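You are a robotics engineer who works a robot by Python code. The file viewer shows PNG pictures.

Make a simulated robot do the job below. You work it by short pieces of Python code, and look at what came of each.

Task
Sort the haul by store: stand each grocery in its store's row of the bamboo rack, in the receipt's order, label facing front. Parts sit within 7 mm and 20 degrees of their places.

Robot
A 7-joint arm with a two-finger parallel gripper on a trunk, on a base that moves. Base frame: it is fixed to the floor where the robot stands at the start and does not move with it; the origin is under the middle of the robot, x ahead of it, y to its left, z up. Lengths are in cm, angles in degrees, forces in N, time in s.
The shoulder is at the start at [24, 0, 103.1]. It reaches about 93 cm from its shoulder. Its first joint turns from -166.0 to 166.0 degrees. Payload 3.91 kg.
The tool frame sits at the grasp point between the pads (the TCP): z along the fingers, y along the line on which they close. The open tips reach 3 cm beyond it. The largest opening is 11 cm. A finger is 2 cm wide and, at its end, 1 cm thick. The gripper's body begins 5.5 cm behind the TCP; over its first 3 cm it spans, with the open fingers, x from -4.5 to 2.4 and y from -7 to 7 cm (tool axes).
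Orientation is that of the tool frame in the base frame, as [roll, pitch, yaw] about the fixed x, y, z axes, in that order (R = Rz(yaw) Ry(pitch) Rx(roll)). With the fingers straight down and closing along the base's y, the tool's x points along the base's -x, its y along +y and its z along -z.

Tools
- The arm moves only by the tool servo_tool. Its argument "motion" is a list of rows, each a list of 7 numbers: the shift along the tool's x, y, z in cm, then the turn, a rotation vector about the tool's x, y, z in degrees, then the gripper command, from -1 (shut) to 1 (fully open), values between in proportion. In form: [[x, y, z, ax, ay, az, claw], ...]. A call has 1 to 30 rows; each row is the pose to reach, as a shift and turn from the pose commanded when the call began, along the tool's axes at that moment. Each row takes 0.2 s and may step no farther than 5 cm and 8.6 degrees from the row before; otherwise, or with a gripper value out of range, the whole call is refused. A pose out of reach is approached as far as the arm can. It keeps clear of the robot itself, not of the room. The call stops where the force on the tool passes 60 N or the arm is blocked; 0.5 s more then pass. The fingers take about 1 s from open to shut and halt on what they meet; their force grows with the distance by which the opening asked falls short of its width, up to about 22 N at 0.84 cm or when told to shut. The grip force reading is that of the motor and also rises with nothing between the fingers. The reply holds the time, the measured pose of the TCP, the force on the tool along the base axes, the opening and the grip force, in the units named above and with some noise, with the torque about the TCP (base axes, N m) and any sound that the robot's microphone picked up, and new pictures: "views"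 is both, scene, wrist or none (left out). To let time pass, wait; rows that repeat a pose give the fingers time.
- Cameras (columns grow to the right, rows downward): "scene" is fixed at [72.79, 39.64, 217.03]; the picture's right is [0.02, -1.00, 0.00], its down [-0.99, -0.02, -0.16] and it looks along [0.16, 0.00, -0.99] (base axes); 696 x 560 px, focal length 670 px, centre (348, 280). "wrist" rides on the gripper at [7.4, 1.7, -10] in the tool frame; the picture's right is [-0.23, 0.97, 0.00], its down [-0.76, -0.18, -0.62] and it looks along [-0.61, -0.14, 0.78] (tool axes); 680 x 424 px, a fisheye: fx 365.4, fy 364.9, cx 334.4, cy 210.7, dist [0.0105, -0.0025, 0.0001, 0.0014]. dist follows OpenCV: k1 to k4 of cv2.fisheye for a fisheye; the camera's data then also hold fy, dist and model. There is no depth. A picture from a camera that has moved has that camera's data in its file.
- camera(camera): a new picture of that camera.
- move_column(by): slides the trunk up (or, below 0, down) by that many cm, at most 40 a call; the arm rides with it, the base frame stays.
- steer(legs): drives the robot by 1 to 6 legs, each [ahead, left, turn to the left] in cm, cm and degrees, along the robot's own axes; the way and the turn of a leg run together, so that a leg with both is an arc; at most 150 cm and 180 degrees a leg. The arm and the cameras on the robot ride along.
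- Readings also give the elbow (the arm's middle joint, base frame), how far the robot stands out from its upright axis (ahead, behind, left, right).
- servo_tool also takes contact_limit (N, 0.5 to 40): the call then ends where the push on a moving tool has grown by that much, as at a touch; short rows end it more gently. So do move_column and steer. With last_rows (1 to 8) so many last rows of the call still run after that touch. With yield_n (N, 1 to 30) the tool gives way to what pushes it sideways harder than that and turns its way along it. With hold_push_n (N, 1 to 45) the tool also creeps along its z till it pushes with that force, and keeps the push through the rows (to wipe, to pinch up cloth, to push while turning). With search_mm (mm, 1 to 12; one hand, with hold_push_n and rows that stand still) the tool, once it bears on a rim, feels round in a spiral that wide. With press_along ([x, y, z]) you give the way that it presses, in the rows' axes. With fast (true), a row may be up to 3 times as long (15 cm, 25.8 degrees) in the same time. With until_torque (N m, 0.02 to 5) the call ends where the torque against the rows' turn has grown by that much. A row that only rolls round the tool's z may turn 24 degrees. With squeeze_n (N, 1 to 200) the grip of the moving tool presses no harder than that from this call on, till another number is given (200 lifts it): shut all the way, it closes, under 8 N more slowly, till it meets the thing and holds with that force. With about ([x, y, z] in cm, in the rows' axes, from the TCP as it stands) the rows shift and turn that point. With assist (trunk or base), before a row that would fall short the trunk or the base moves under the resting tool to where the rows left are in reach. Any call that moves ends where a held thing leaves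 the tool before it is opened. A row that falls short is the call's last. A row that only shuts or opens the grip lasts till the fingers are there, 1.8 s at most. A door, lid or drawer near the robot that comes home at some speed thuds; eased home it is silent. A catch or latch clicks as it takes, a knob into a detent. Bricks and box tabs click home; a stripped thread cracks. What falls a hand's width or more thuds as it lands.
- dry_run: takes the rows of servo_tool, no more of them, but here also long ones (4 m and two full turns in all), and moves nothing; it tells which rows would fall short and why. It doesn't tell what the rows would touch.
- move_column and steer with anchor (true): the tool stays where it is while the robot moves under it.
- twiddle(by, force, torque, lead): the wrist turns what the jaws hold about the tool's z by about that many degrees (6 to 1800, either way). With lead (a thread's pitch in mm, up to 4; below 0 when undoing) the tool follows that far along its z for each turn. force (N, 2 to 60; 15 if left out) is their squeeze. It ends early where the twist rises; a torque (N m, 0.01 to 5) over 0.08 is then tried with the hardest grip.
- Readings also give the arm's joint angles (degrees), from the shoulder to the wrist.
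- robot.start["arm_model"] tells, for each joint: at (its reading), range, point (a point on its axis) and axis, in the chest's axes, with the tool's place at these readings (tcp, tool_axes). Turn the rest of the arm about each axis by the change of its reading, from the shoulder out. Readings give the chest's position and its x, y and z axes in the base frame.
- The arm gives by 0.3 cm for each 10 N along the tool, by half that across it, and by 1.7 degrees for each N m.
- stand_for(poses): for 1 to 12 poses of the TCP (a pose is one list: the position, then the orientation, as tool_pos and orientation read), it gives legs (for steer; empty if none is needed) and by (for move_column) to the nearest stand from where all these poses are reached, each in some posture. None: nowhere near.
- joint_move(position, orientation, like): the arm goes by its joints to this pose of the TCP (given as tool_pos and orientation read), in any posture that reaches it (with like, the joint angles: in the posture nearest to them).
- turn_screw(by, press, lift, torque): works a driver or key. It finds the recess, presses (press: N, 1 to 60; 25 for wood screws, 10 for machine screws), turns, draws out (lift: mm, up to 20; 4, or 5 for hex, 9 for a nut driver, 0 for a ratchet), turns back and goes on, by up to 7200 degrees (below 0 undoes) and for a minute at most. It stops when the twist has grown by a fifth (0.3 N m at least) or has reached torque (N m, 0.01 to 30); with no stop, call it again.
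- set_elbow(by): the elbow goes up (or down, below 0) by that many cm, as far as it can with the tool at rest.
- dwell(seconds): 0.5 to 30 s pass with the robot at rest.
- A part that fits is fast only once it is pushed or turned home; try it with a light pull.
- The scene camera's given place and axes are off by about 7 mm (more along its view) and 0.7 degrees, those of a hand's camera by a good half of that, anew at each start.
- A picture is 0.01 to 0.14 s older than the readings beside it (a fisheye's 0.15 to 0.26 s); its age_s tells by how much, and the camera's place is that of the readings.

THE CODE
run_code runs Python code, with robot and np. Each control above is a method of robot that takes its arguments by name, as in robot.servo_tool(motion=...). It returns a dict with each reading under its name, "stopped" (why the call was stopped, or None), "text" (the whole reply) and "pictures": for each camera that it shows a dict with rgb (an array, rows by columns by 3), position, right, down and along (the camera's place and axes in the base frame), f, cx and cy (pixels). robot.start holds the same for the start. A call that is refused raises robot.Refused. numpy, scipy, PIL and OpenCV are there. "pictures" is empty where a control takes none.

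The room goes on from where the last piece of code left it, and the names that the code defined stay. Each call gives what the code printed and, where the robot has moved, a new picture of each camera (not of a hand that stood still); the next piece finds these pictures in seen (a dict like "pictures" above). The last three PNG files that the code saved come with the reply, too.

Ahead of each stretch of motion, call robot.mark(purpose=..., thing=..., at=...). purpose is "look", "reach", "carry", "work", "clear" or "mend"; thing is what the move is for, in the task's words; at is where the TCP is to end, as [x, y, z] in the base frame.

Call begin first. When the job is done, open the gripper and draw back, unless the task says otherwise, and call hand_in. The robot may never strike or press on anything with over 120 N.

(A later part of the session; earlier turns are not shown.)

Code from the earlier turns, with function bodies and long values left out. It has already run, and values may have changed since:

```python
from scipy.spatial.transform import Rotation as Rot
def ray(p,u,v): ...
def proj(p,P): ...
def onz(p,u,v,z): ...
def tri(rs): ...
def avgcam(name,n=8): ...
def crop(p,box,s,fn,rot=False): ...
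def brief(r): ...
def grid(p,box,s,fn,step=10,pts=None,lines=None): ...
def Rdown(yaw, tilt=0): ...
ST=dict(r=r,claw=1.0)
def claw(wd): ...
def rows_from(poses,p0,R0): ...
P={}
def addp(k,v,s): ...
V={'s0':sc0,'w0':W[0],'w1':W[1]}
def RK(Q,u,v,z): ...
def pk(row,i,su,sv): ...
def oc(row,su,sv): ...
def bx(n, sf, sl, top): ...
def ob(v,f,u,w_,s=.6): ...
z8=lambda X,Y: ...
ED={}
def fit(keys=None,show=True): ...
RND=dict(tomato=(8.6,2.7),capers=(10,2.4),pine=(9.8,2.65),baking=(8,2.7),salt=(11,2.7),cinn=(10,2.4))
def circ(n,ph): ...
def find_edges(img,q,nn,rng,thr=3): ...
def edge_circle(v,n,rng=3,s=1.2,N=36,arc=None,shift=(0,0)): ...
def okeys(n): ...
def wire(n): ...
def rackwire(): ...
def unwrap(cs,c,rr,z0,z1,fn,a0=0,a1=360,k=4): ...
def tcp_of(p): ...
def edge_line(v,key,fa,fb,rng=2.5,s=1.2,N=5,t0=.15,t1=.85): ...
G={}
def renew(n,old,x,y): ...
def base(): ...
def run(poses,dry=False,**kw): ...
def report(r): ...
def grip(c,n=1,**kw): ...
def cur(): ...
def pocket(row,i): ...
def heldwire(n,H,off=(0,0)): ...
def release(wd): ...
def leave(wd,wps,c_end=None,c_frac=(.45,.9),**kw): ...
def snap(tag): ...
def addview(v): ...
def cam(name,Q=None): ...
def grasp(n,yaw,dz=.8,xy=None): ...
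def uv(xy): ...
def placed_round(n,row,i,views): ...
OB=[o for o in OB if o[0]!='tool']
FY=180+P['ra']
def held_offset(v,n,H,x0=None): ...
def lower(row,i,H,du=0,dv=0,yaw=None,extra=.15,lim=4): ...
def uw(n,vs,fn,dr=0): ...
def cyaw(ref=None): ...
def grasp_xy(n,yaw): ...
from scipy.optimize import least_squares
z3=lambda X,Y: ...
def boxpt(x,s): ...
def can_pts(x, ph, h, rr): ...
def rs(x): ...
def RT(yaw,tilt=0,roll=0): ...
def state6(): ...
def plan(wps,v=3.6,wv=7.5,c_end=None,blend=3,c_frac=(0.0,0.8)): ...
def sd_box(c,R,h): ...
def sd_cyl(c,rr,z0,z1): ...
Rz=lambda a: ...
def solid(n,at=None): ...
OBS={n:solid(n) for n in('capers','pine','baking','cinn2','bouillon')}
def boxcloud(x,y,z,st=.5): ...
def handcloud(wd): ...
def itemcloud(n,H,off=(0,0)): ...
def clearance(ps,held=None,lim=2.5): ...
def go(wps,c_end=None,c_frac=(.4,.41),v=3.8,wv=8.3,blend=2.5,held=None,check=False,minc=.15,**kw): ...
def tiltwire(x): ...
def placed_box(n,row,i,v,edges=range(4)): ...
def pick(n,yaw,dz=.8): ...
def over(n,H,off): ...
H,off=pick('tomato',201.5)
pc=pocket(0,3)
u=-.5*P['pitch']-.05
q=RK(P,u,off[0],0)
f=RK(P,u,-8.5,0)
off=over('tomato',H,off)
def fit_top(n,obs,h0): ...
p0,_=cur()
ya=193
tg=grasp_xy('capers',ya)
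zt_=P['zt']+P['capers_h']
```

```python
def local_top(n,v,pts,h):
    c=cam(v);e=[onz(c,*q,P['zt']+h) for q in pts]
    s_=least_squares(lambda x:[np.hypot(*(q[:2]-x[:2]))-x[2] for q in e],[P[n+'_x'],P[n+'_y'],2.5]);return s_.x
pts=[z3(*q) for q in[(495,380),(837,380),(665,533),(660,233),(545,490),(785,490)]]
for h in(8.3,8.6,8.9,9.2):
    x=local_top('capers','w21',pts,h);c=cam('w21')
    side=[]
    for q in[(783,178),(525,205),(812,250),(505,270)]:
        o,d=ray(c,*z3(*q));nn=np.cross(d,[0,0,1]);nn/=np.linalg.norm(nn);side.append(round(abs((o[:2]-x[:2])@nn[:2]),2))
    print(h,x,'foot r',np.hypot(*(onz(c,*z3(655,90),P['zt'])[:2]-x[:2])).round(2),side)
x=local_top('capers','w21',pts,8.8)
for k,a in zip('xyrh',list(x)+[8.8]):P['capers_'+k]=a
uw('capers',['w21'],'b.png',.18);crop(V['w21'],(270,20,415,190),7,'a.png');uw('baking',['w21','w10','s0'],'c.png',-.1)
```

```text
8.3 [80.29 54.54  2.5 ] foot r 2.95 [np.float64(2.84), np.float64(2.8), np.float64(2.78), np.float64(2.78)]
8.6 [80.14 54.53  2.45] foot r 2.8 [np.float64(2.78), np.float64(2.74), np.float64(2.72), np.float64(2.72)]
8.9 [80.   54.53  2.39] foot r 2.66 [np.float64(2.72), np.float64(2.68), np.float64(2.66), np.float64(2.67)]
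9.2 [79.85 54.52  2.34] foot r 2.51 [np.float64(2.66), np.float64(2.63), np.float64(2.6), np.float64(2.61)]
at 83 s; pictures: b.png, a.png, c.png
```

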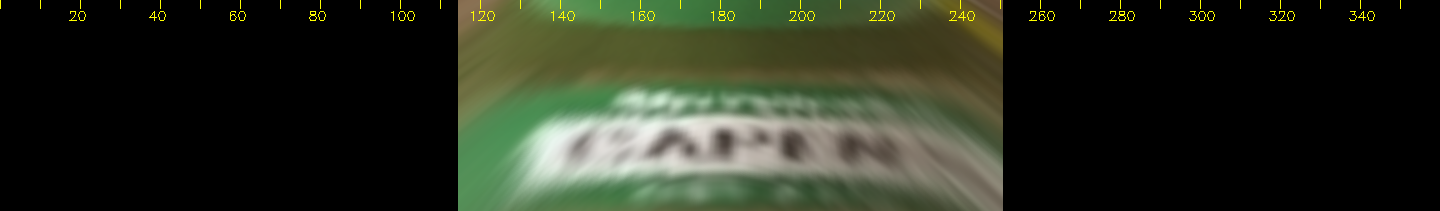

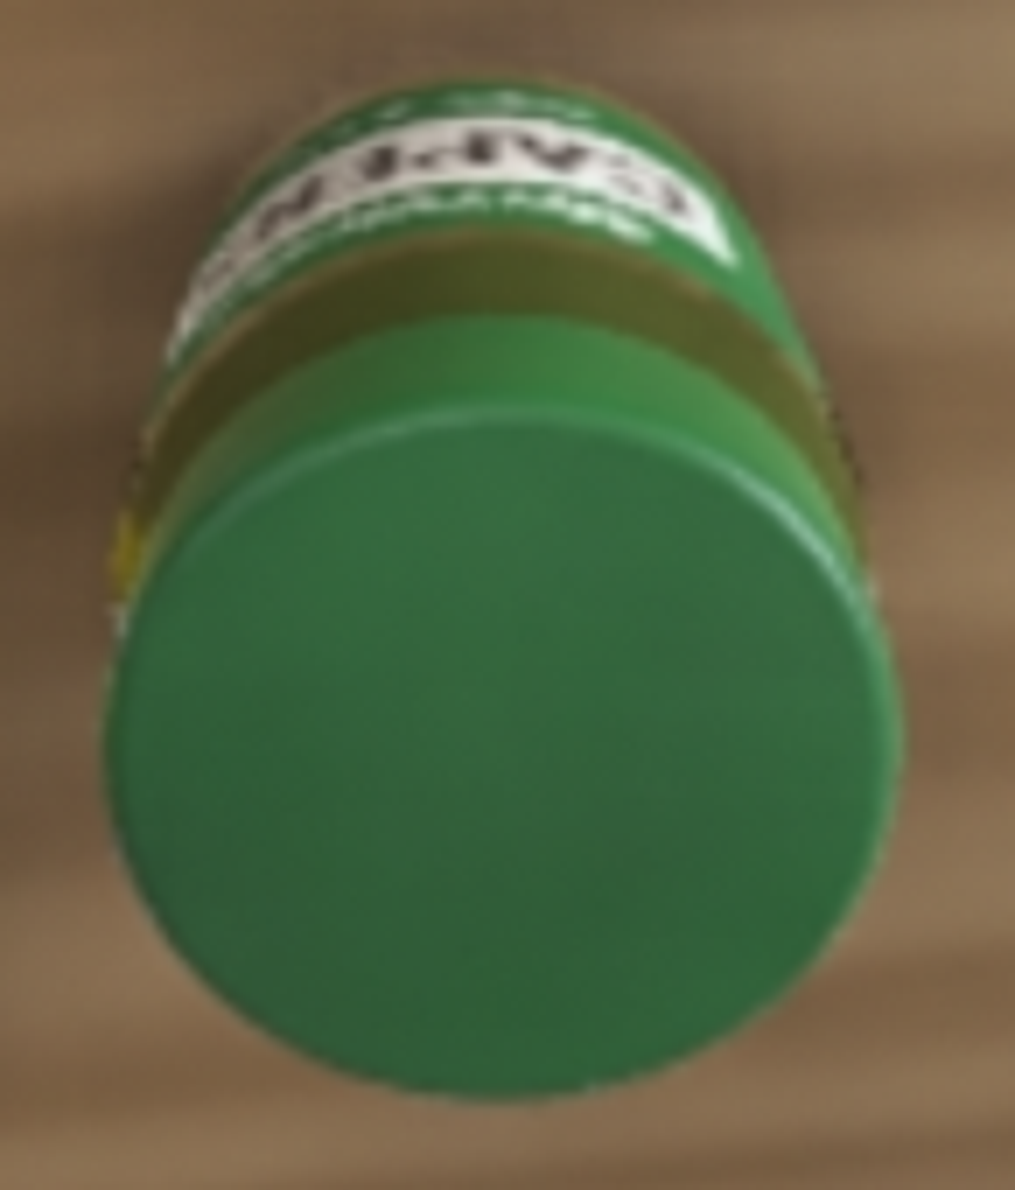

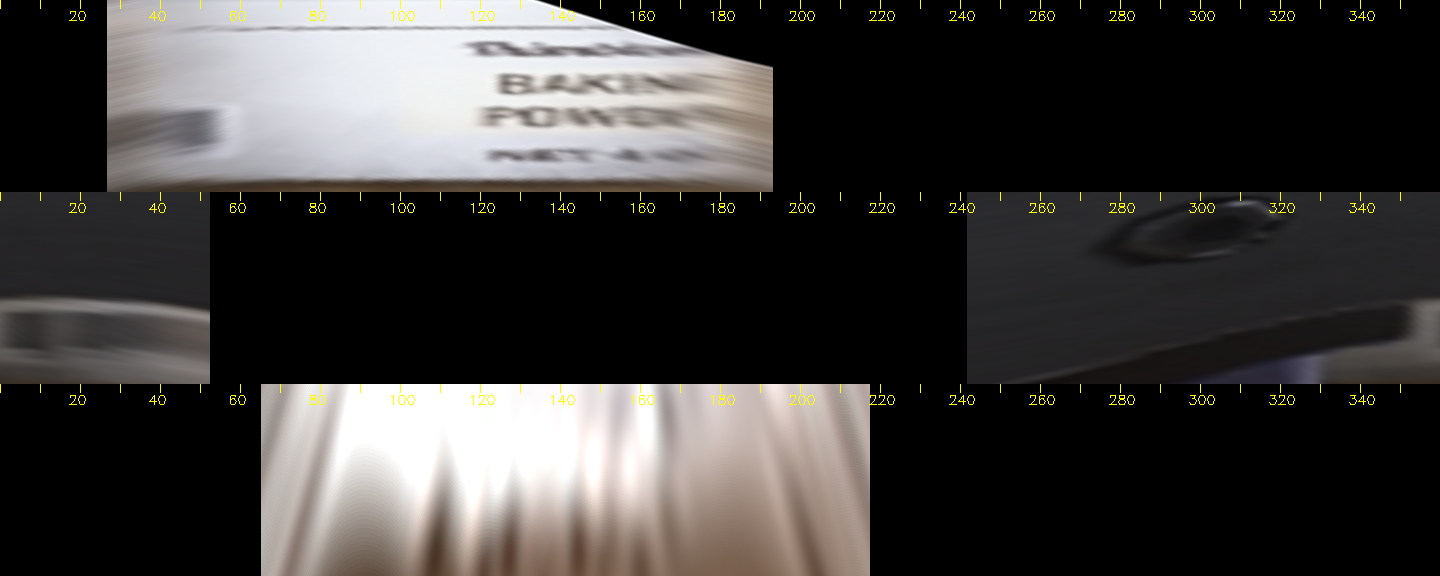

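```python
def pick(n,yaw,dz=.8,wd=None):
    r=grasp(n,yaw,dz=dz,xy=grasp_xy(n,yaw));ST['yaw']=yaw
    wd=wd or (2*P[n+'_r'] if n in RND else P[n+'_w'])
    assert abs(r['grip_width']-wd)<.45,'grip'
    del OBS[n];H=G[n][0][2]-P['zt'];V['g']=snap('grip'+n);off=held_offset('g',n,H,-.1);return H,off
def bodycloud(n,H,off,rb):
    r0=P[n+'_r'];P[n+'_r']=rb;c=itemcloud(n,H,off);P[n+'_r']=r0;return c
H,off=pick('capers',192.5,1.3,5.35)
pc=pocket(0,4);p0,_=cur();u=-1.5*P['pitch']-.05;q=RK(P,u,off[0],0);f=RK(P,u,-8.5,0)
robot.mark(purpose='carry',thing='capers',at=[q[0],q[1],pc[2]-2+H])
r=go([(p0[0],p0[1],103,FY),(f[0],f[1],101.5,FY),(q[0],q[1],98.5,FY),(q[0],q[1],pc[2]+H+.9,FY)],held=bodycloud('capers',H,off,2.7),minc=.6,blend=3,squeeze_n=14)
off=over('capers',H,off)
```

```text
{'stopped': None, 't': 84.6, 'tool_pos': [80.3, 54.53, 89.89], 'orientation': [-179.9, 0.2, -167.7], 'contact_force': [0.4, 0.3, 0.1], 'torque': [0.02, 0.03, 0.02], 'grip_width': 8.04, 'grip_force': 0.0, 'joint angles': [1.6, 99.6, -101.5, 103.1, 96.9, -76.9, 96.2], 'elbow': [88.05, 20.18, 118.14]}
  tcp [80.27 54.49 89.93] [-179.9     0.14 -167.73] err [ 0.3  -0.01 -0.03]
   joints allow a turn about the tool's z of: [80.0, -260.0]
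{'stopped': None, 't': 87.1, 'tool_pos': [80.3, 54.53, 89.89], 'orientation': [-179.8, 0.2, -167.7], 'contact_force': [1.5, 0.4, -0.9], 'torque': [-0.02, 0.02, -0.02], 'grip_width': 5.1, 'grip_force': 6.7, 'joint angles': [1.4, 100.6, -102.3, 103.0, 97.7, -76.1, 96.1], 'elbow': [87.95, 20.1, 119.25]}
  tcp [80.27 54.49 89.94] [-179.8     0.17 -167.74] err [ 0.31 -0.01 -0.02]
   mean force: [0.08, -0.07, -0.09]
   joints allow a turn about the tool's z of: [80.0, -260.0]
rms 0.71 held_x=0.05(0.08) held_y=-0.02(0.03) held_h=-83.72(0.10) held_r=2.35(0.03)
24 rows
   ('held', 'table') {1: 0.4, 2: 2.2}
   ('held', 'tomato') {22: 2.3, 23: 2.3, 24: 2.3}
   ('hand', 'tomato') {23: 1.1, 24: 1.0}
   ('held', 'rackB') {23: 1.6, 24: 1.6}
   ('held', 'rackF') {23: 2.4, 24: 0.9}
24 rows: every row is in reach
{'stopped': None, 't': 92.3, 'tool_pos': [106.47, -1.27, 94.14], 'orientation': [180.0, 0.1, -167.7], 'contact_force': [0.7, 0.8, -1.9], 'torque': [0.03, -0.01, -0.01], 'grip_width': 5.09, 'grip_force': 12.6, 'joint angles': [69.3, 92.0, -89.2, 92.4, 92.0, -90.7, 19.6], 'elbow': [73.73, -17.5, 114.19]}
  tcp [106.43  -1.29  94.18] [-179.96    0.02 -167.73] err [-0.02 -0.09 -0.22]
   joints allow a turn about the tool's z of: [150.0, -190.0]
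rms 0.72 held_x=0.12(0.07) held_y=-0.10(0.03) held_h=-83.75(0.09) held_r=2.38(0.03)
at 92 s; pictures: scene, wrist, a.png
```

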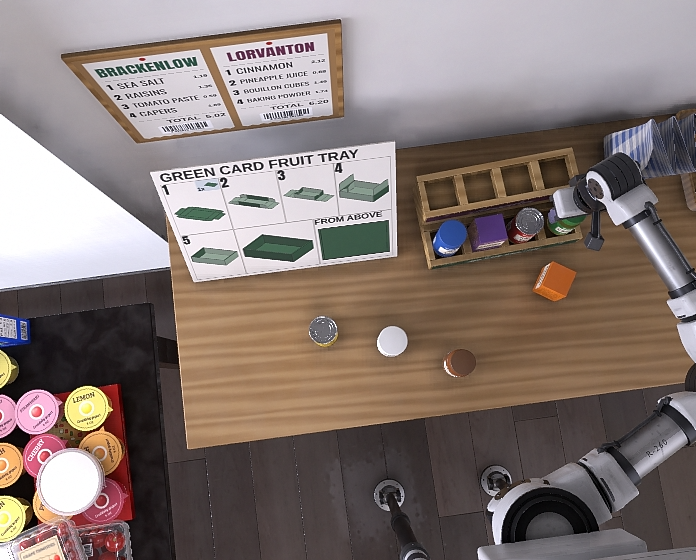

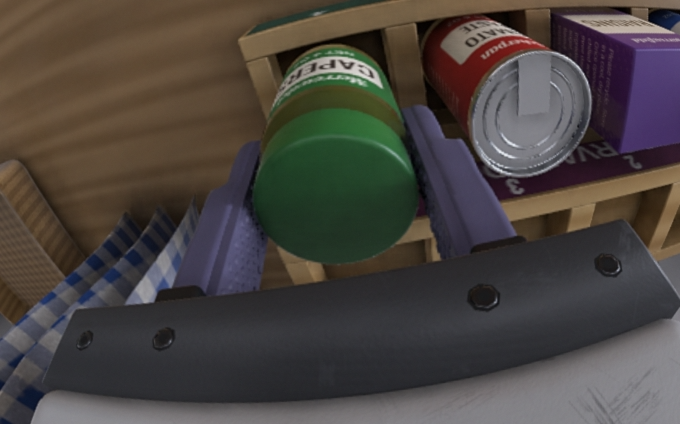

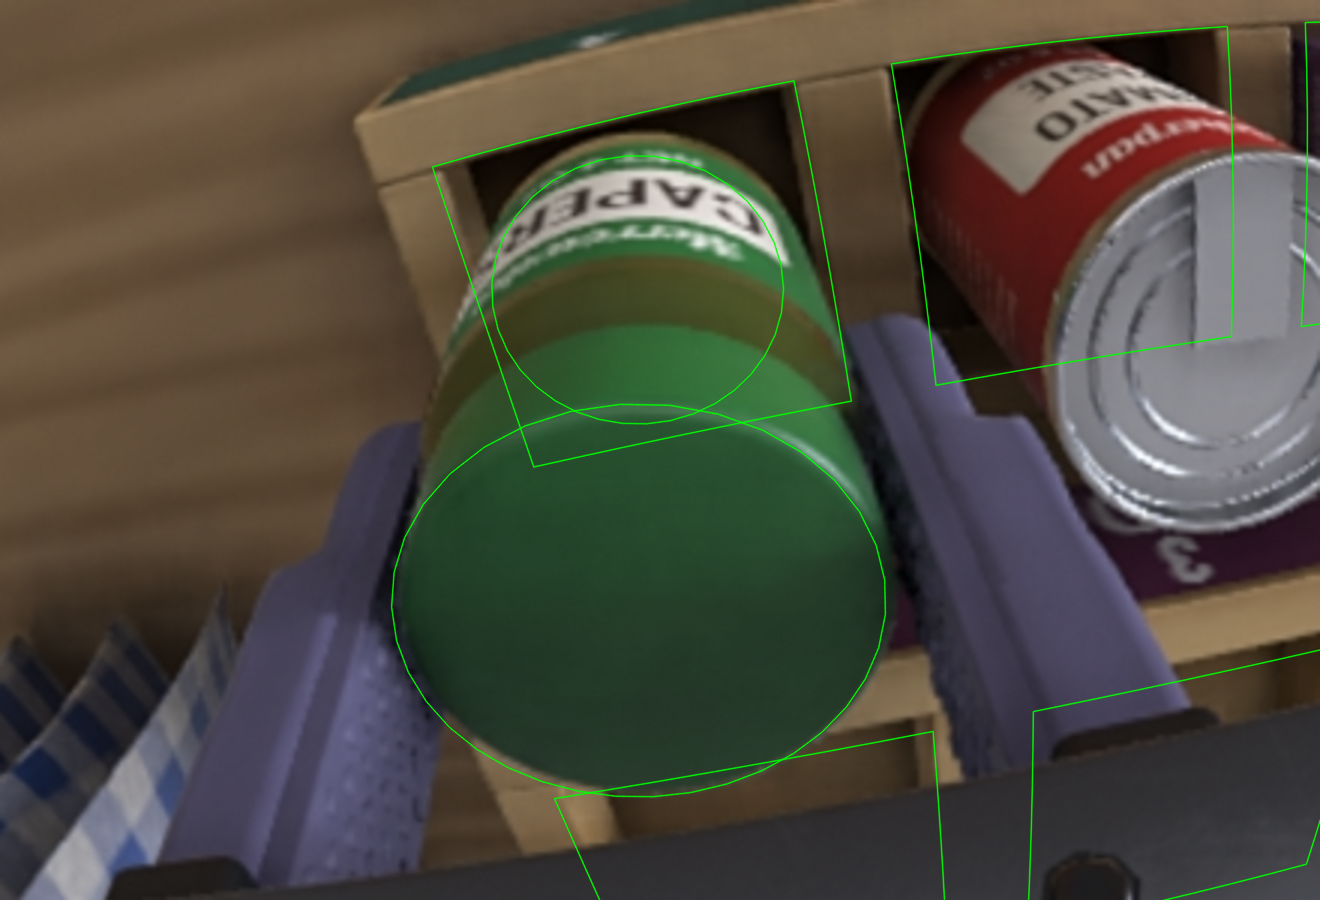

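```python
o,d=ray(cam('tool'),*z3(620,130));print(o+d*(H-o[2])/d[2], uv(cur()[0])-uv(pocket(0,4)))
r=lower(0,4,H,du=-.05,dv=.25,extra=.25)
V['s8']=avgcam('scene',4)
ED.pop(('s0','cinn'));P['cinn2_h']=10.5
edge_circle('s8','cinn2',2,1.0);ED[('s0','cinn2')]=ED.pop(('s8','cinn2'))
fit_top('cinn2',[('w4',[(322,12),(437,8),(380,60),(340,45),(420,42)]),('w6',[(323,45),(513,40),(418,134),(352,107),(486,105)])],10.3)
uw('cinn2',['s8'],'b.png',.1)
OBS['cinn2']=solid('cinn2')
for n,ya in(('cinn2',135),('baking',151),('pine',429),('pine',249),('bouillon',65.8)):
    z=P['zt']+P[n+'_h'];p0,_=cur();print(n,ya,end=' ')
    run(plan([(p0[0],p0[1],101,FY),(P[n+'_x'],P[n+'_y'],101,ya),(P[n+'_x'],P[n+'_y'],z-1,ya),(P[n+'_x']+1,P[n+'_y'],z+12,ya)]),dry=True)
```

```text
[2.94 0.31 7.48] [-0.14  0.01]
{'stopped': "stopped in row 7: the force on the tool changed by as much as was asked; the commanded pose now lies on the row's line, as far along as the tool got", 't': 94.4, 'tool_pos': [106.57, -1.02, 91.54], 'orientation': [180.0, 0.1, -167.7], 'contact_force': [0.0, 0.1, -2.8], 'torque': [-0.03, -0.03, -0.01], 'grip_width': 5.09, 'grip_force': 12.7, 'joint angles': [68.8, 90.2, -91.4, 91.9, 90.2, -88.6, 19.7], 'elbow': [73.79, -17.29, 112.9]}
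  tcp [106.58  -1.05  91.53] [ 179.99    0.01 -167.73] err None
   joints allow a turn about the tool's z of: [150.0, -190.0]
   stopped in row 7: the force on the tool changed by as much as was asked; the commanded pose now lies on the row's line, as far along as the tool got
  above floor by 0.03 tcp uv [0.07 0.2 ]
cinn2 [77.48 18.93  2.33 10.08] 1.531835908389052
cinn2 135 19 rows: would fall short: row 13, 14, 15, 16 (row 13: joint 4 at its end (1 is at the shoulder); short by 0.8 cm and 1.0 degrees; another posture of the arm reaches the last pose; with assist the robot looks for a place from which the rows are in reach)
baking 151 22 rows: every row is in reach
pine 429 41 rows: would fall short: row 21, 22, 23, 24, 25, 26, 27, 28, 29, 30 (row 21: joint 2, 7 at its end (1 is at the shoulder); short by 0.8 cm and 68.0 degrees; another posture of the arm reaches the last pose; with assist the robot looks for a place from which the rows are in reach)
pine 249 24 rows: every row is in reach
bouillon 65.8 26 rows: every row is in reach
at 94 s; pictures: scene, wrist, b.png
```

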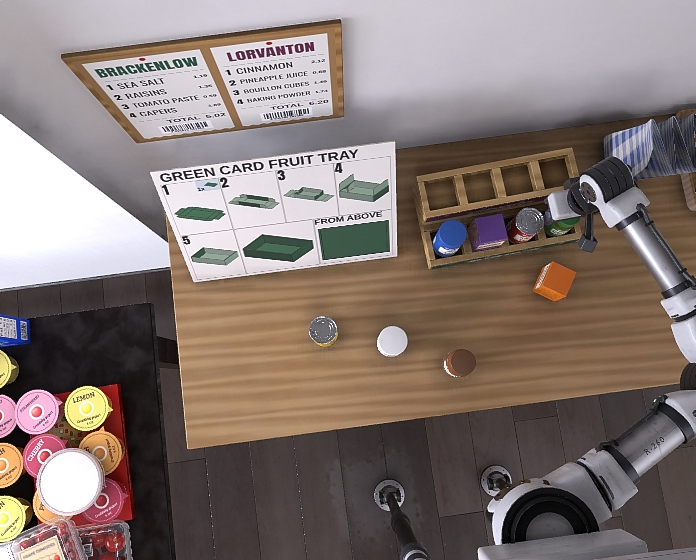

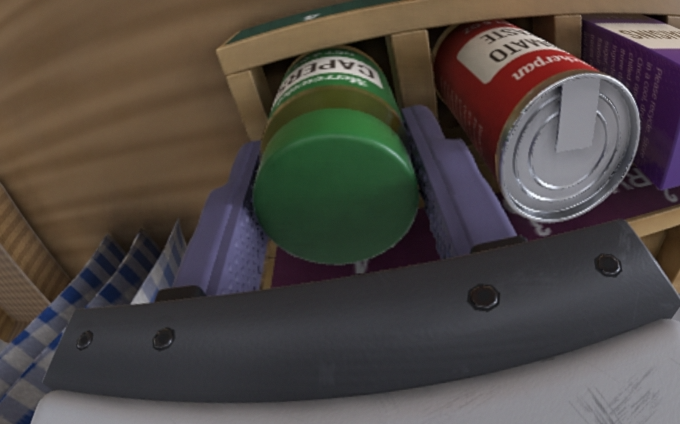

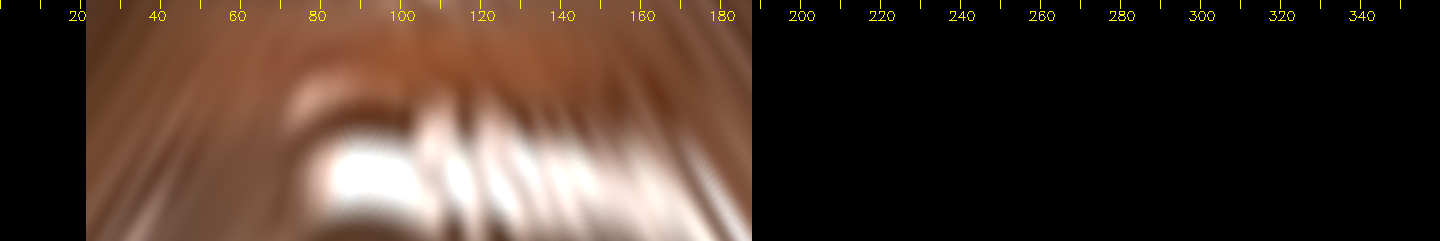

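```python
ST['tilt']=0
def Rv(): return Rot.from_euler('y',-ST['tilt'],degrees=True)   # tool -> upright frame
_ho=held_offset
def held_offset(v,n,H,x0=None):
    t0=V['tool'];t=dict(t0)
    for k in('position','right','down','along'):t[k]=Rv().apply(t0[k])
    keep=list(OB);OB.clear();V['tool']=t
    try: return _ho(v,n,H,x0)
    finally: V['tool']=t0;OB.extend(keep)
def heldwire(n,H,off=(0,0),rb=None):
    p0,R0=cur();R0=R0*Rv().inv();ph=np.linspace(0,2*np.pi,37)
    if n in RND: o=np.stack([np.cos(ph),np.sin(ph)],1)*P[n+'_r']
    else: o=np.array([(1,1),(1,-1),(-1,-1),(-1,1),(1,1)])*np.array([P[n+'_d'],P[n+'_w']])/2
    k=RB.get(n,P[n+'_r'])/P[n+'_r'] if n in RND else 1
    return [p0+R0.apply(np.c_[o*s+np.array(off),np.full(len(o),z)]) for z,s in((H,k),(H-P[n+'_h'],1))]
RB={}
n='cinn2';ya=175;tl=-8;p0,_=cur();zt_=P['zt']+P[n+'_h'];tg=np.array([P[n+'_x'],P[n+'_y']])
qg=np.r_[tg,zt_-1.3];qh=qg-RT(ya,tl).apply([0,0,5.8]);pc=pocket(1,1)
wps=[(p0[0],p0[1],100.5,FY),(qh[0]+.4,qh[1],100.5,ya,tl),(*qh,ya,tl)]
t=run(plan(wps+[(*qg,ya,tl),(qg[0]+2,qg[1],106,ya+10,tl),(pc[0],pc[1],106,ya+59,tl),(pc[0],pc[1],98.8,ya+59,tl)],blend=.1),dry=True)
assert 'every row' in t
robot.mark(purpose='clear',thing='capers',at=[p0[0],p0[1],99])
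r=grip(claw(5.75));P['capers_r']=2.58;OBS['capers']=solid('capers',(0,4));P['capers_r']=2.41
robot.mark(purpose='reach',thing='cinnamon',at=qg.tolist())
r=go(wps,c_end=claw(8),minc=0)
V['w22']=snap('precinn')
grid(cam('w22'),(120,0,560,300),3,'a.png',0,lines=wire(n)+wire('baking'));uw(n,['w22'],'b.png',.1)
```

```text
31 rows: every row is in reach
{'stopped': None, 't': 95.1, 'tool_pos': [106.58, -1.02, 91.53], 'orientation': [-179.9, -0.1, -167.6], 'contact_force': [-0.5, 0.2, 1.3], 'torque': [0.05, 0.04, -0.01], 'grip_width': 5.79, 'grip_force': 0.0, 'joint angles': [68.7, 90.1, -91.4, 91.8, 90.1, -88.6, 19.6], 'elbow': [73.79, -17.29, 112.9]}
  tcp [106.59  -1.05  91.52] [-179.96   -0.09 -167.68] err None
   mean force: [-0.07, -0.1, -0.91]
   joints allow a turn about the tool's z of: [150.0, -190.0]
14 rows
   ('hand', 'tomato') {1: 0.3, 2: 0.6, 3: 1.3}
   ('hand', 'capers') {1: 0.2, 2: 0.2, 3: 1.0}
   ('hand', 'cinn2') {14: 2.2}
14 rows: every row is in reach
{'stopped': None, 't': 98.3, 'tool_pos': [78.33, 18.9, 97.19], 'orientation': [179.7, -8.4, 175.1], 'contact_force': [-0.3, -0.2, 0.5], 'torque': [0.01, 0.01, 0.01], 'grip_width': 7.98, 'grip_force': 0.0, 'joint angles': [68.7, 99.6, -83.9, 143.5, 108.9, -86.0, 88.2], 'elbow': [74.07, -16.41, 119.23]}
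  tcp [78.44 18.92 97.18] [179.84  -8.35 174.99] err [0.16 0.06 0.2 ]
   joints allow a turn about the tool's z of: [90.0, -260.0]
at 98 s; pictures: scene, wrist, a.png, b.png
```

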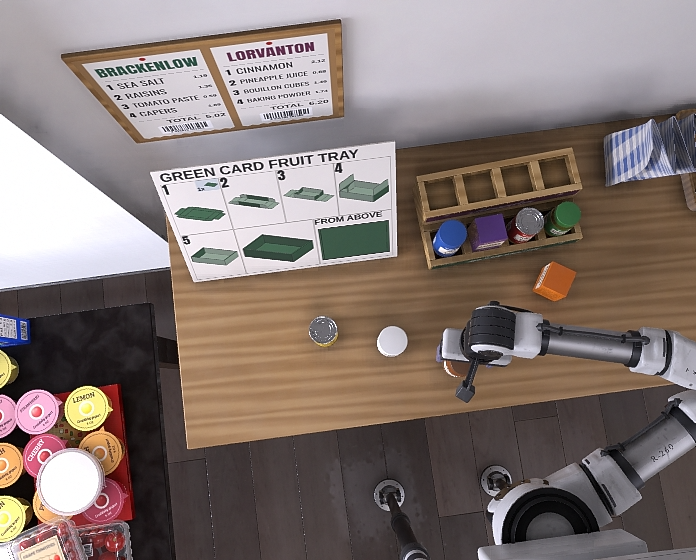

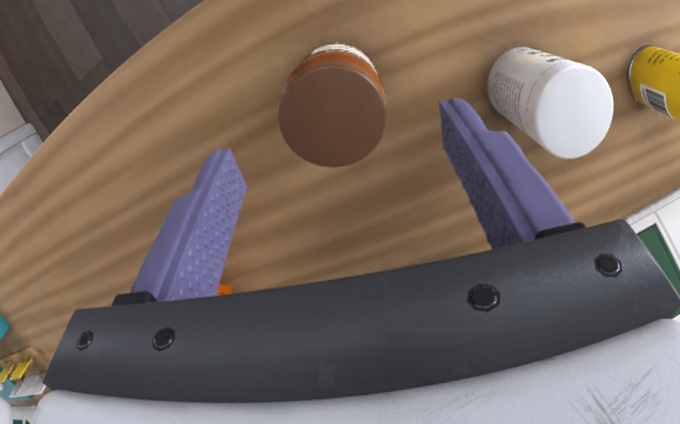

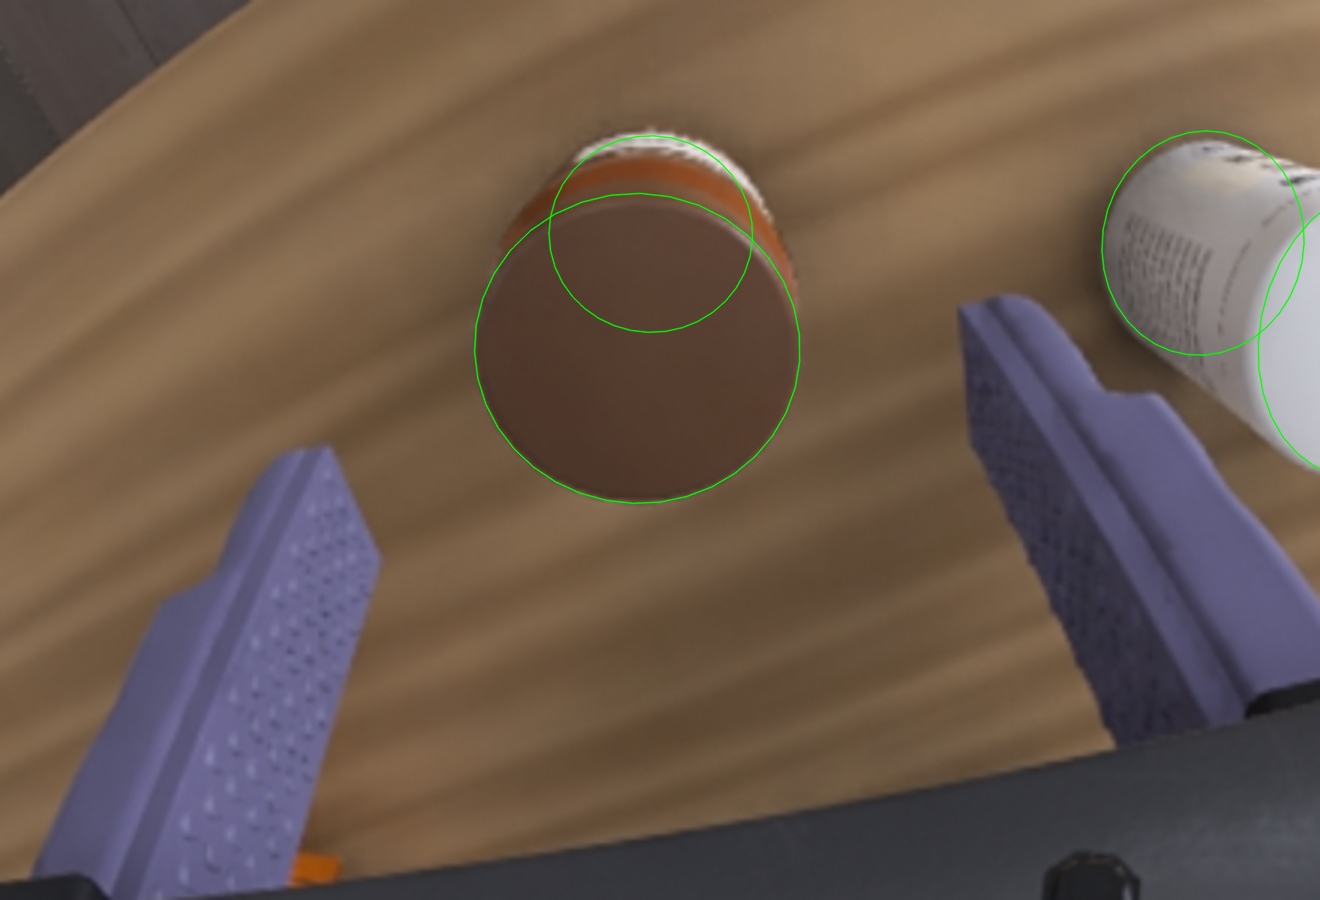

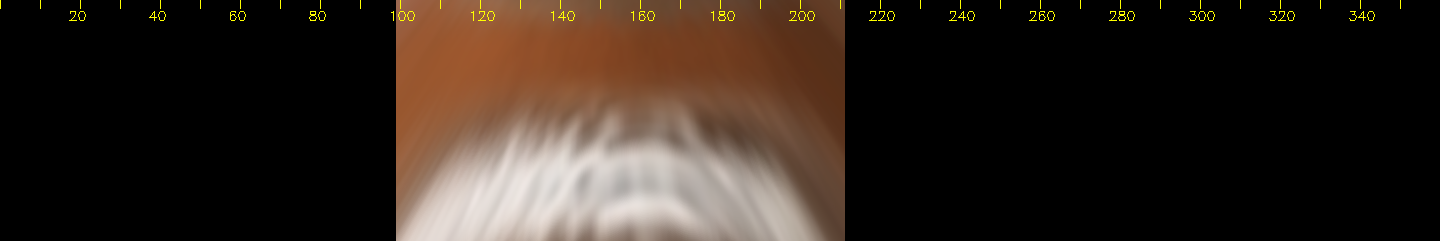

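```python
ST['tilt']=tl
def pick(n,yaw,dz=.8,wd=None,shift=0):
    xy=grasp_xy(n,yaw)+shift*np.array([np.cos(np.radians(yaw)),np.sin(np.radians(yaw))]);q=np.r_[xy,P['zt']+P[n+'_h']-dz]
    r=go([(*q,yaw,ST['tilt'])],v=2.5,minc=.5)
    assert not r['stopped'] and np.abs(cur()[0]-q).max()<.45 and abs(r['contact_force'][2])<3,'not closing'
    r=grip(-1.0,squeeze_n=7);G[n]=cur()
    wd=wd or (2*P[n+'_r'] if n in RND else P[n+'_w'])
    assert abs(r['grip_width']-wd)<.45,'grip'
    del OBS[n];H=G[n][0][2]-P['zt'];V['g']=snap('grip'+n);off=held_offset('g',n,H,-.1-shift);return H,off
RB[n]=2.55
H,off=pick(n,ya,1.4,5.0,shift=-.15)
grid(cam('g'),(120,0,560,300),3,'a.png',0,lines=heldwire(n,H,off))
p0,R0=cur();cc=p0+(R0*Rv().inv()).apply([*off,0])
unwrap([cam('g'),cam('s8')],cc,ST['r']['grip_width']/2+.03,P['zt'],P['zt']+10,'b.png')
```

```text
5 rows
   ('hand', 'cinn2') {1: 1.9, 2: 1.6, 3: 1.6, 4: 1.6, 5: 1.6}
5 rows: every row is in reach
{'stopped': None, 't': 99.8, 'tool_pos': [77.5, 18.99, 91.21], 'orientation': [179.8, -7.8, 175.1], 'contact_force': [0.1, -0.7, -0.6], 'torque': [-0.02, -0.02, 0.0], 'grip_width': 7.98, 'grip_force': 0.1, 'joint angles': [67.9, 96.4, -95.3, 145.8, 97.2, -81.4, 90.3], 'elbow': [74.55, -16.74, 116.48]}
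  tcp [77.52 18.99 91.21] [179.83  -7.81 175.04] err [-0.02  0.06  0.07]
   joints allow a turn about the tool's z of: [80.0, -260.0]
{'stopped': None, 't': 102.3, 'tool_pos': [77.5, 18.97, 91.22], 'orientation': [179.8, -7.8, 175.0], 'contact_force': [-0.1, 0.1, 0.0], 'torque': [0.01, -0.02, -0.01], 'grip_width': 5.14, 'grip_force': 6.5, 'joint angles': [67.9, 96.4, -95.3, 145.8, 97.2, -81.4, 90.3], 'elbow': [74.53, -16.76, 116.84]}
  tcp [77.52 18.97 91.21] [179.81  -7.8  174.98] err [-0.02  0.05  0.08]
   mean force: [0.06, -0.13, 0.05]
   joints allow a turn about the tool's z of: [80.0, -260.0]
rms 0.75 held_x=-0.04(0.05) held_y=0.03(0.03) held_h=-83.75(0.09) held_r=2.29(0.02)
at 102 s; pictures: scene, wrist, a.png, b.png
```

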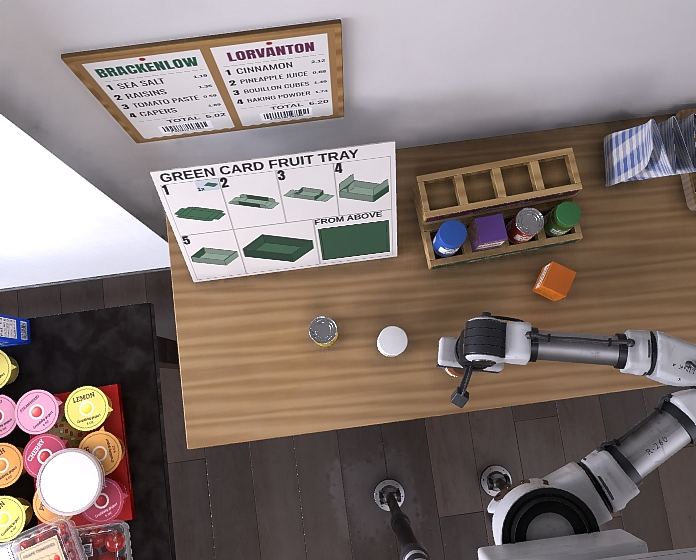

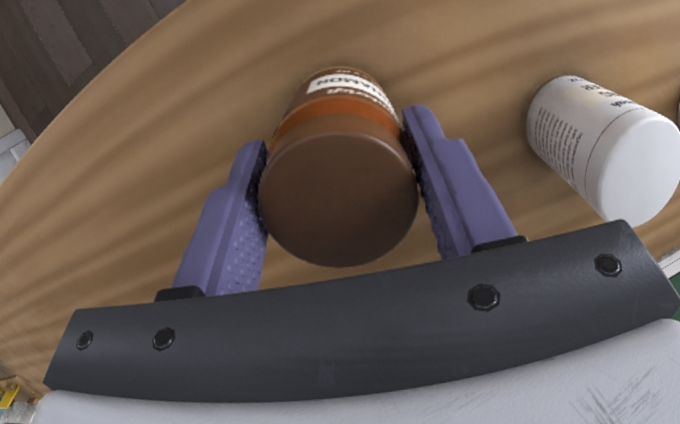

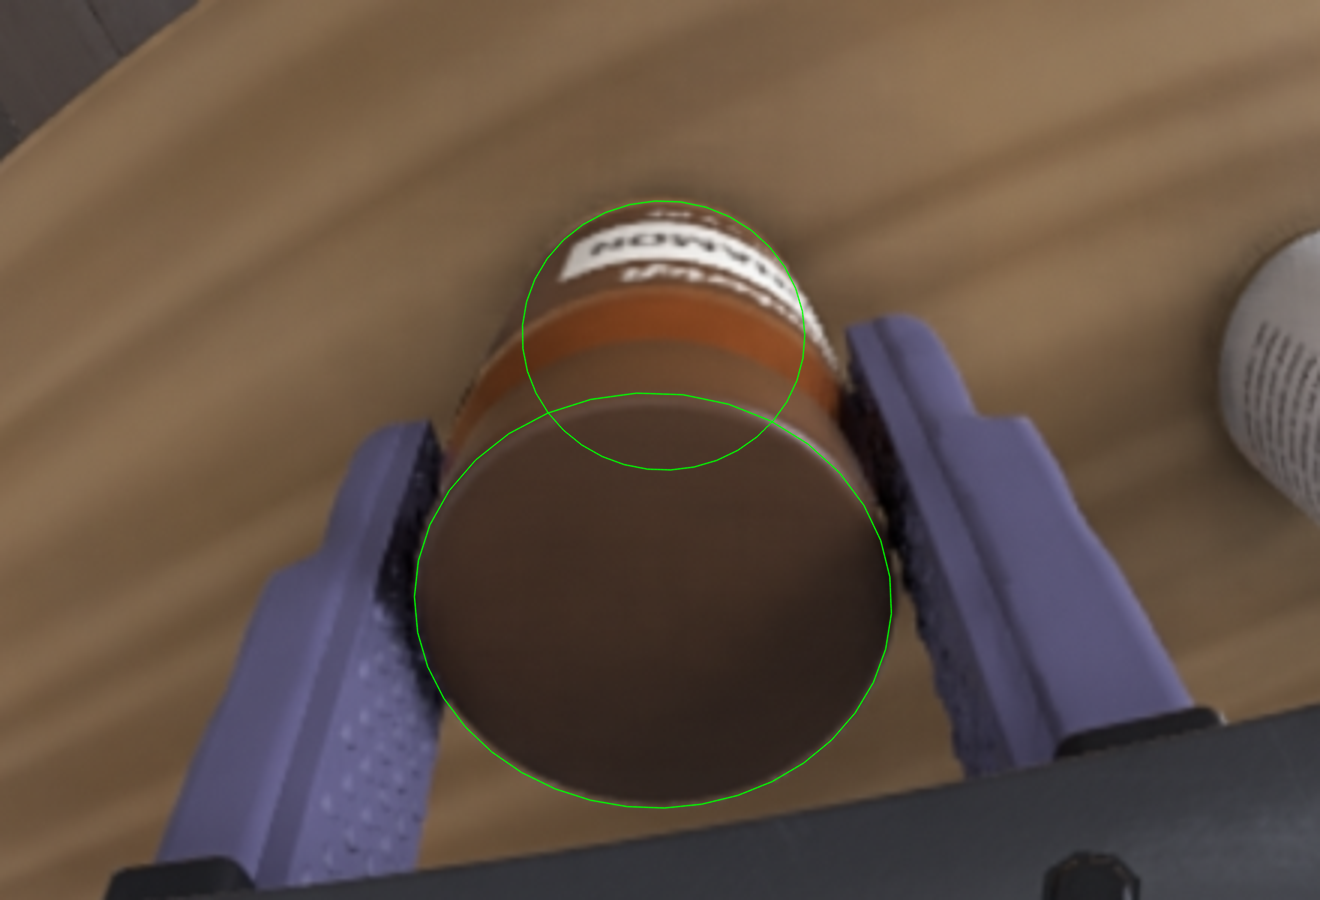

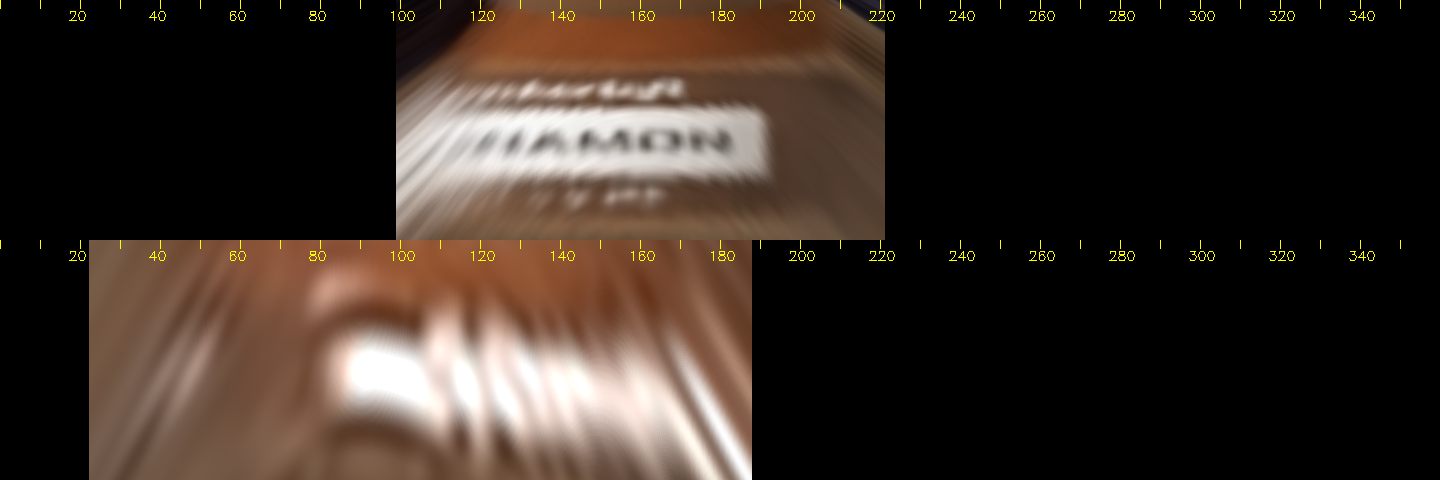

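```python
def tcp_for(row,i,yaw,off,du=0,dv=0):
    return RK(P,(2.5-i)*P['pitch']+du,row*P['D']+dv,P['zb'] if row else P['zf'])-Rdown(yaw).apply([off[0],off[1],0])
yp=FY+38;q=tcp_for(1,1,yp,off);p0,_=cur();hc=Rv().inv().apply(bodycloud(n,H,off,2.6))
clearance(plan([(p0[0]+2,p0[1],107,ya+12,tl),(q[0],q[1],107,yp,tl),(q[0],q[1],q[2]+H-2,yp,tl)]),None,4)
robot.mark(purpose='carry',thing='cinnamon',at=[q[0],q[1],q[2]-2+H])
r=go([(p0[0]+1.5,p0[1],99,ya+8,tl),(92,21,107.5,ya+35,tl),(q[0],q[1],106.5,yp,tl),(q[0],q[1],q[2]+H+1.1,yp,tl)],held=hc,minc=.8,blend=3,squeeze_n=14)
off=over(n,H,off)
```

```text
17 rows
   ('hand', 'sign') {16: 3.7, 17: 3.1}
   ('hand', 'salt') {17: 3.2}
   ('hand', 'rackB') {17: 3.6}
14 rows
   ('held', 'table') {1: 0.3, 2: 2.1}
   ('held', 'rackB') {14: 1.1}
14 rows: every row is in reach
{'stopped': None, 't': 105.6, 'tool_pos': [110.01, 22.78, 101.94], 'orientation': [-179.9, -8.0, -130.1], 'contact_force': [-0.9, -0.5, -2.1], 'torque': [0.0, 0.03, 0.0], 'grip_width': 5.12, 'grip_force': 12.7, 'joint angles': [35.4, 100.2, -88.5, 76.7, 99.6, -101.7, 0.6], 'elbow': [86.25, -0.59, 119.35]}
  tcp [110.08  22.79 102.1 ] [-179.92   -7.96 -130.14] err [ 0.11 -0.1   0.21]
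   joints allow a turn about the tool's z of: [180.0, -170.0]
rms 0.76 held_x=-0.00(0.05) held_y=0.02(0.03) held_h=-83.78(0.09) held_r=2.32(0.02)
at 106 s; pictures: scene, wrist, a.png
```

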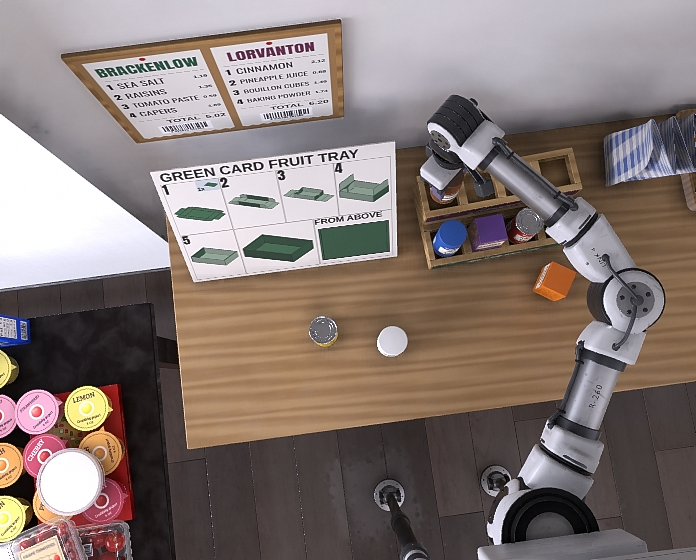

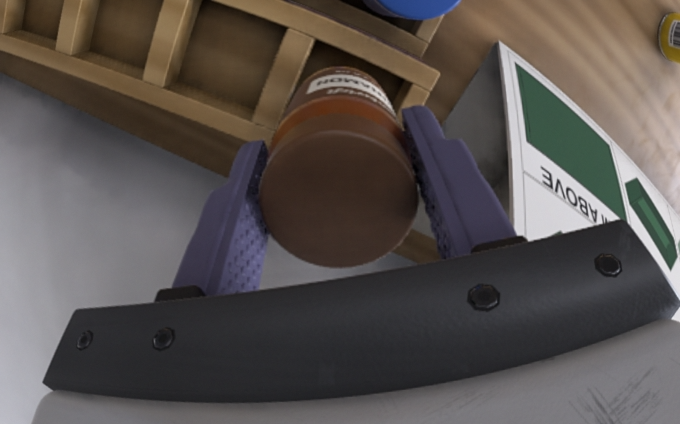

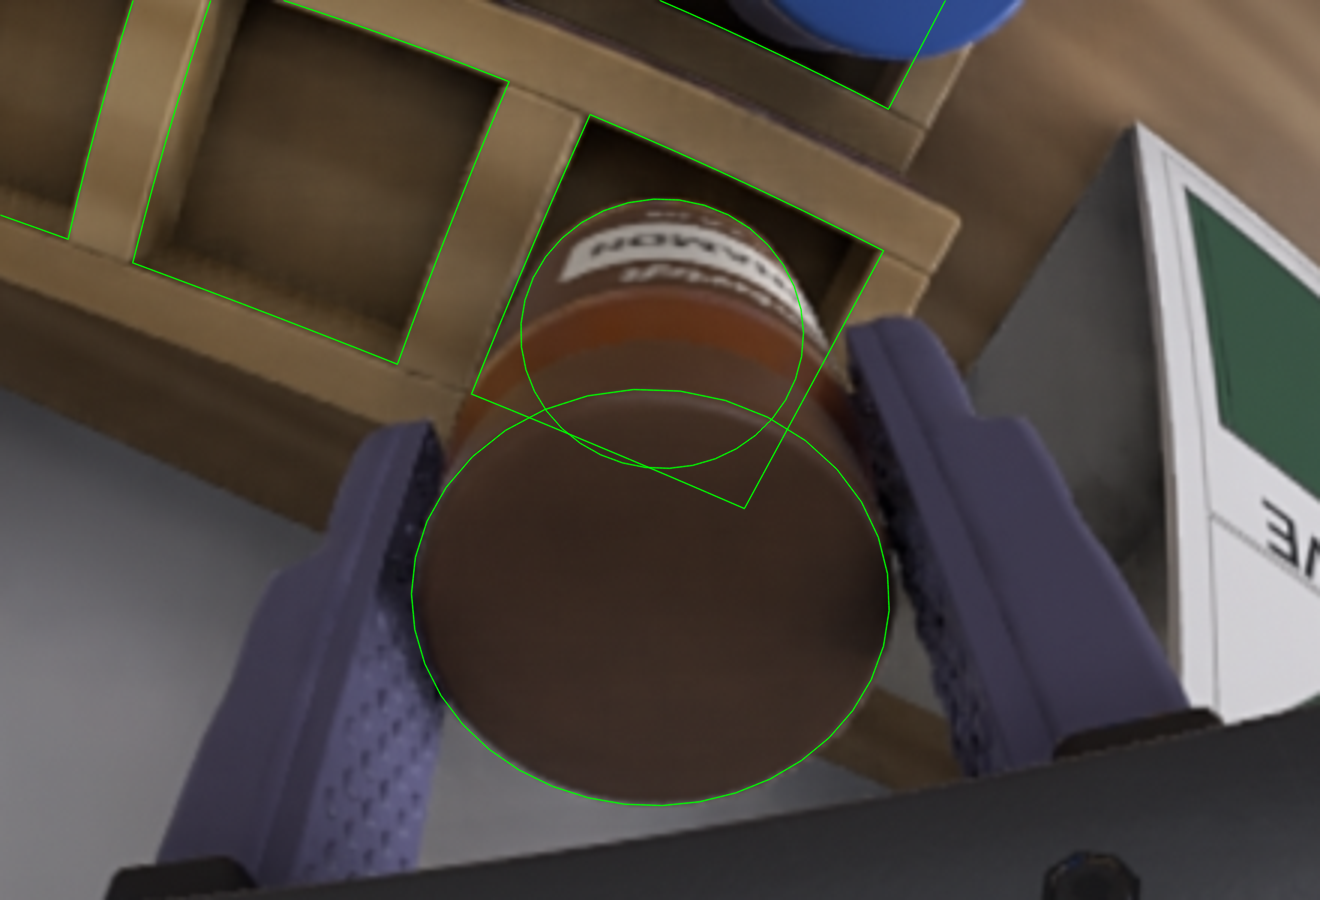

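```python
def lower2(row,i,H,yaw,off,du=0,dv=0,extra=.2,lim=4):
    q=tcp_for(row,i,yaw,off,du,dv)+[0,0,H-2-extra]
    p0,_=cur();k=int(np.ceil((p0[2]-.3-q[2])/.5))
    ps=[(np.r_[q[:2],z],RT(yaw,ST['tilt']),-1.0) for z in np.linspace(p0[2]-.3,q[2],k+1)]
    r=run(ps,contact_limit=lim);ST['gap']=cur()[0][2]-q[2]-extra;print('  above floor by',round(ST['gap'],2),'tcp uv',uv(cur()[0])-uv(pocket(row,i)));return r
r=lower2(1,1,H,yp,off,du=-.03)
assert ST['gap']<.3 and (r['stopped'] or r['contact_force'][2]>-1.5)
p0,_=cur()
robot.mark(purpose='clear',thing='cinnamon',at=[p0[0],p0[1],106])
r=grip(claw(7.0));P[n+'_r']=2.58;OBS[n]=solid(n,(1,1));P[n+'_r']=2.33;ST['tilt']=0
n='pine';P['pine_r']=2.66;ya=159;tg=grasp_xy(n,ya);zt_=P['zt']+P[n+'_h']
robot.mark(purpose='reach',thing='pineapple juice',at=[tg[0],tg[1],zt_-.8])
r=go([(p0[0],p0[1],107.5,yp,tl),(96,30,104,200,-3),(tg[0],tg[1],100,ya),(tg[0],tg[1],zt_+4.6,ya)],c_end=claw(8),minc=0.3)
V['w23']=snap('prepine')
grid(cam('w23'),(120,0,560,300),3,'a.png',0,lines=wire(n)+wire('baking'));uw(n,['w23','w21'],'b.png',-.05)
```

```text
{'stopped': "stopped in row 8: the force on the tool changed by as much as was asked; the commanded pose now lies on the row's line, as far along as the tool got", 't': 107.9, 'tool_pos': [109.92, 22.94, 98.83], 'orientation': [-180.0, -8.0, -129.6], 'contact_force': [0.6, -0.8, -1.8], 'torque': [-0.02, 0.05, -0.03], 'grip_width': 5.12, 'grip_force': 12.5, 'joint angles': [35.8, 98.0, -90.5, 78.4, 98.0, -99.1, 1.0], 'elbow': [86.38, -0.81, 117.54]}
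  tcp [109.91  22.94  98.87] [-179.97   -7.97 -129.61] err None
   joints allow a turn about the tool's z of: [170.0, -170.0]
   stopped in row 8: the force on the tool changed by as much as was asked; the commanded pose now lies on the row's line, as far along as the tool got
  above floor by 0.08 tcp uv [-0.   -0.06]
{'stopped': None, 't': 108.7, 'tool_pos': [109.92, 22.95, 98.84], 'orientation': [179.9, -8.0, -129.6], 'contact_force': [0.3, -0.9, -0.7], 'torque': [0.03, -0.02, -0.02], 'grip_width': 7.03, 'grip_force': 0.0, 'joint angles': [35.8, 97.9, -90.5, 78.4, 98.0, -99.1, 1.0], 'elbow': [86.38, -0.81, 117.54]}
  tcp [109.91  22.95  98.88] [ 179.98   -7.97 -129.61] err None
   mean force: [0.1, 0.04, -0.81]
   joints allow a turn about the tool's z of: [170.0, -170.0]
14 rows
   ('hand', 'cinn2') {1: 0.9, 2: 0.9, 3: 1.2}
   ('hand', 'pine') {14: 2.1}
14 rows: every row is in reach
{'stopped': None, 't': 111.9, 'tool_pos': [82.81, 45.42, 96.67], 'orientation': [-179.7, -0.1, 158.9], 'contact_force': [0.6, 0.3, 0.4], 'torque': [-0.02, 0.02, -0.01], 'grip_width': 7.99, 'grip_force': 0.1, 'joint angles': [17.9, 107.0, -94.8, 114.6, 103.9, -79.0, 124.5], 'elbow': [87.82, 10.3, 123.36]}
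  tcp [82.82 45.42 96.72] [-179.7    -0.12  158.83] err [0.04 0.15 0.08]
   joints allow a turn about the tool's z of: [50.0, -290.0]
at 112 s; pictures: scene, wrist, a.png, b.png
```

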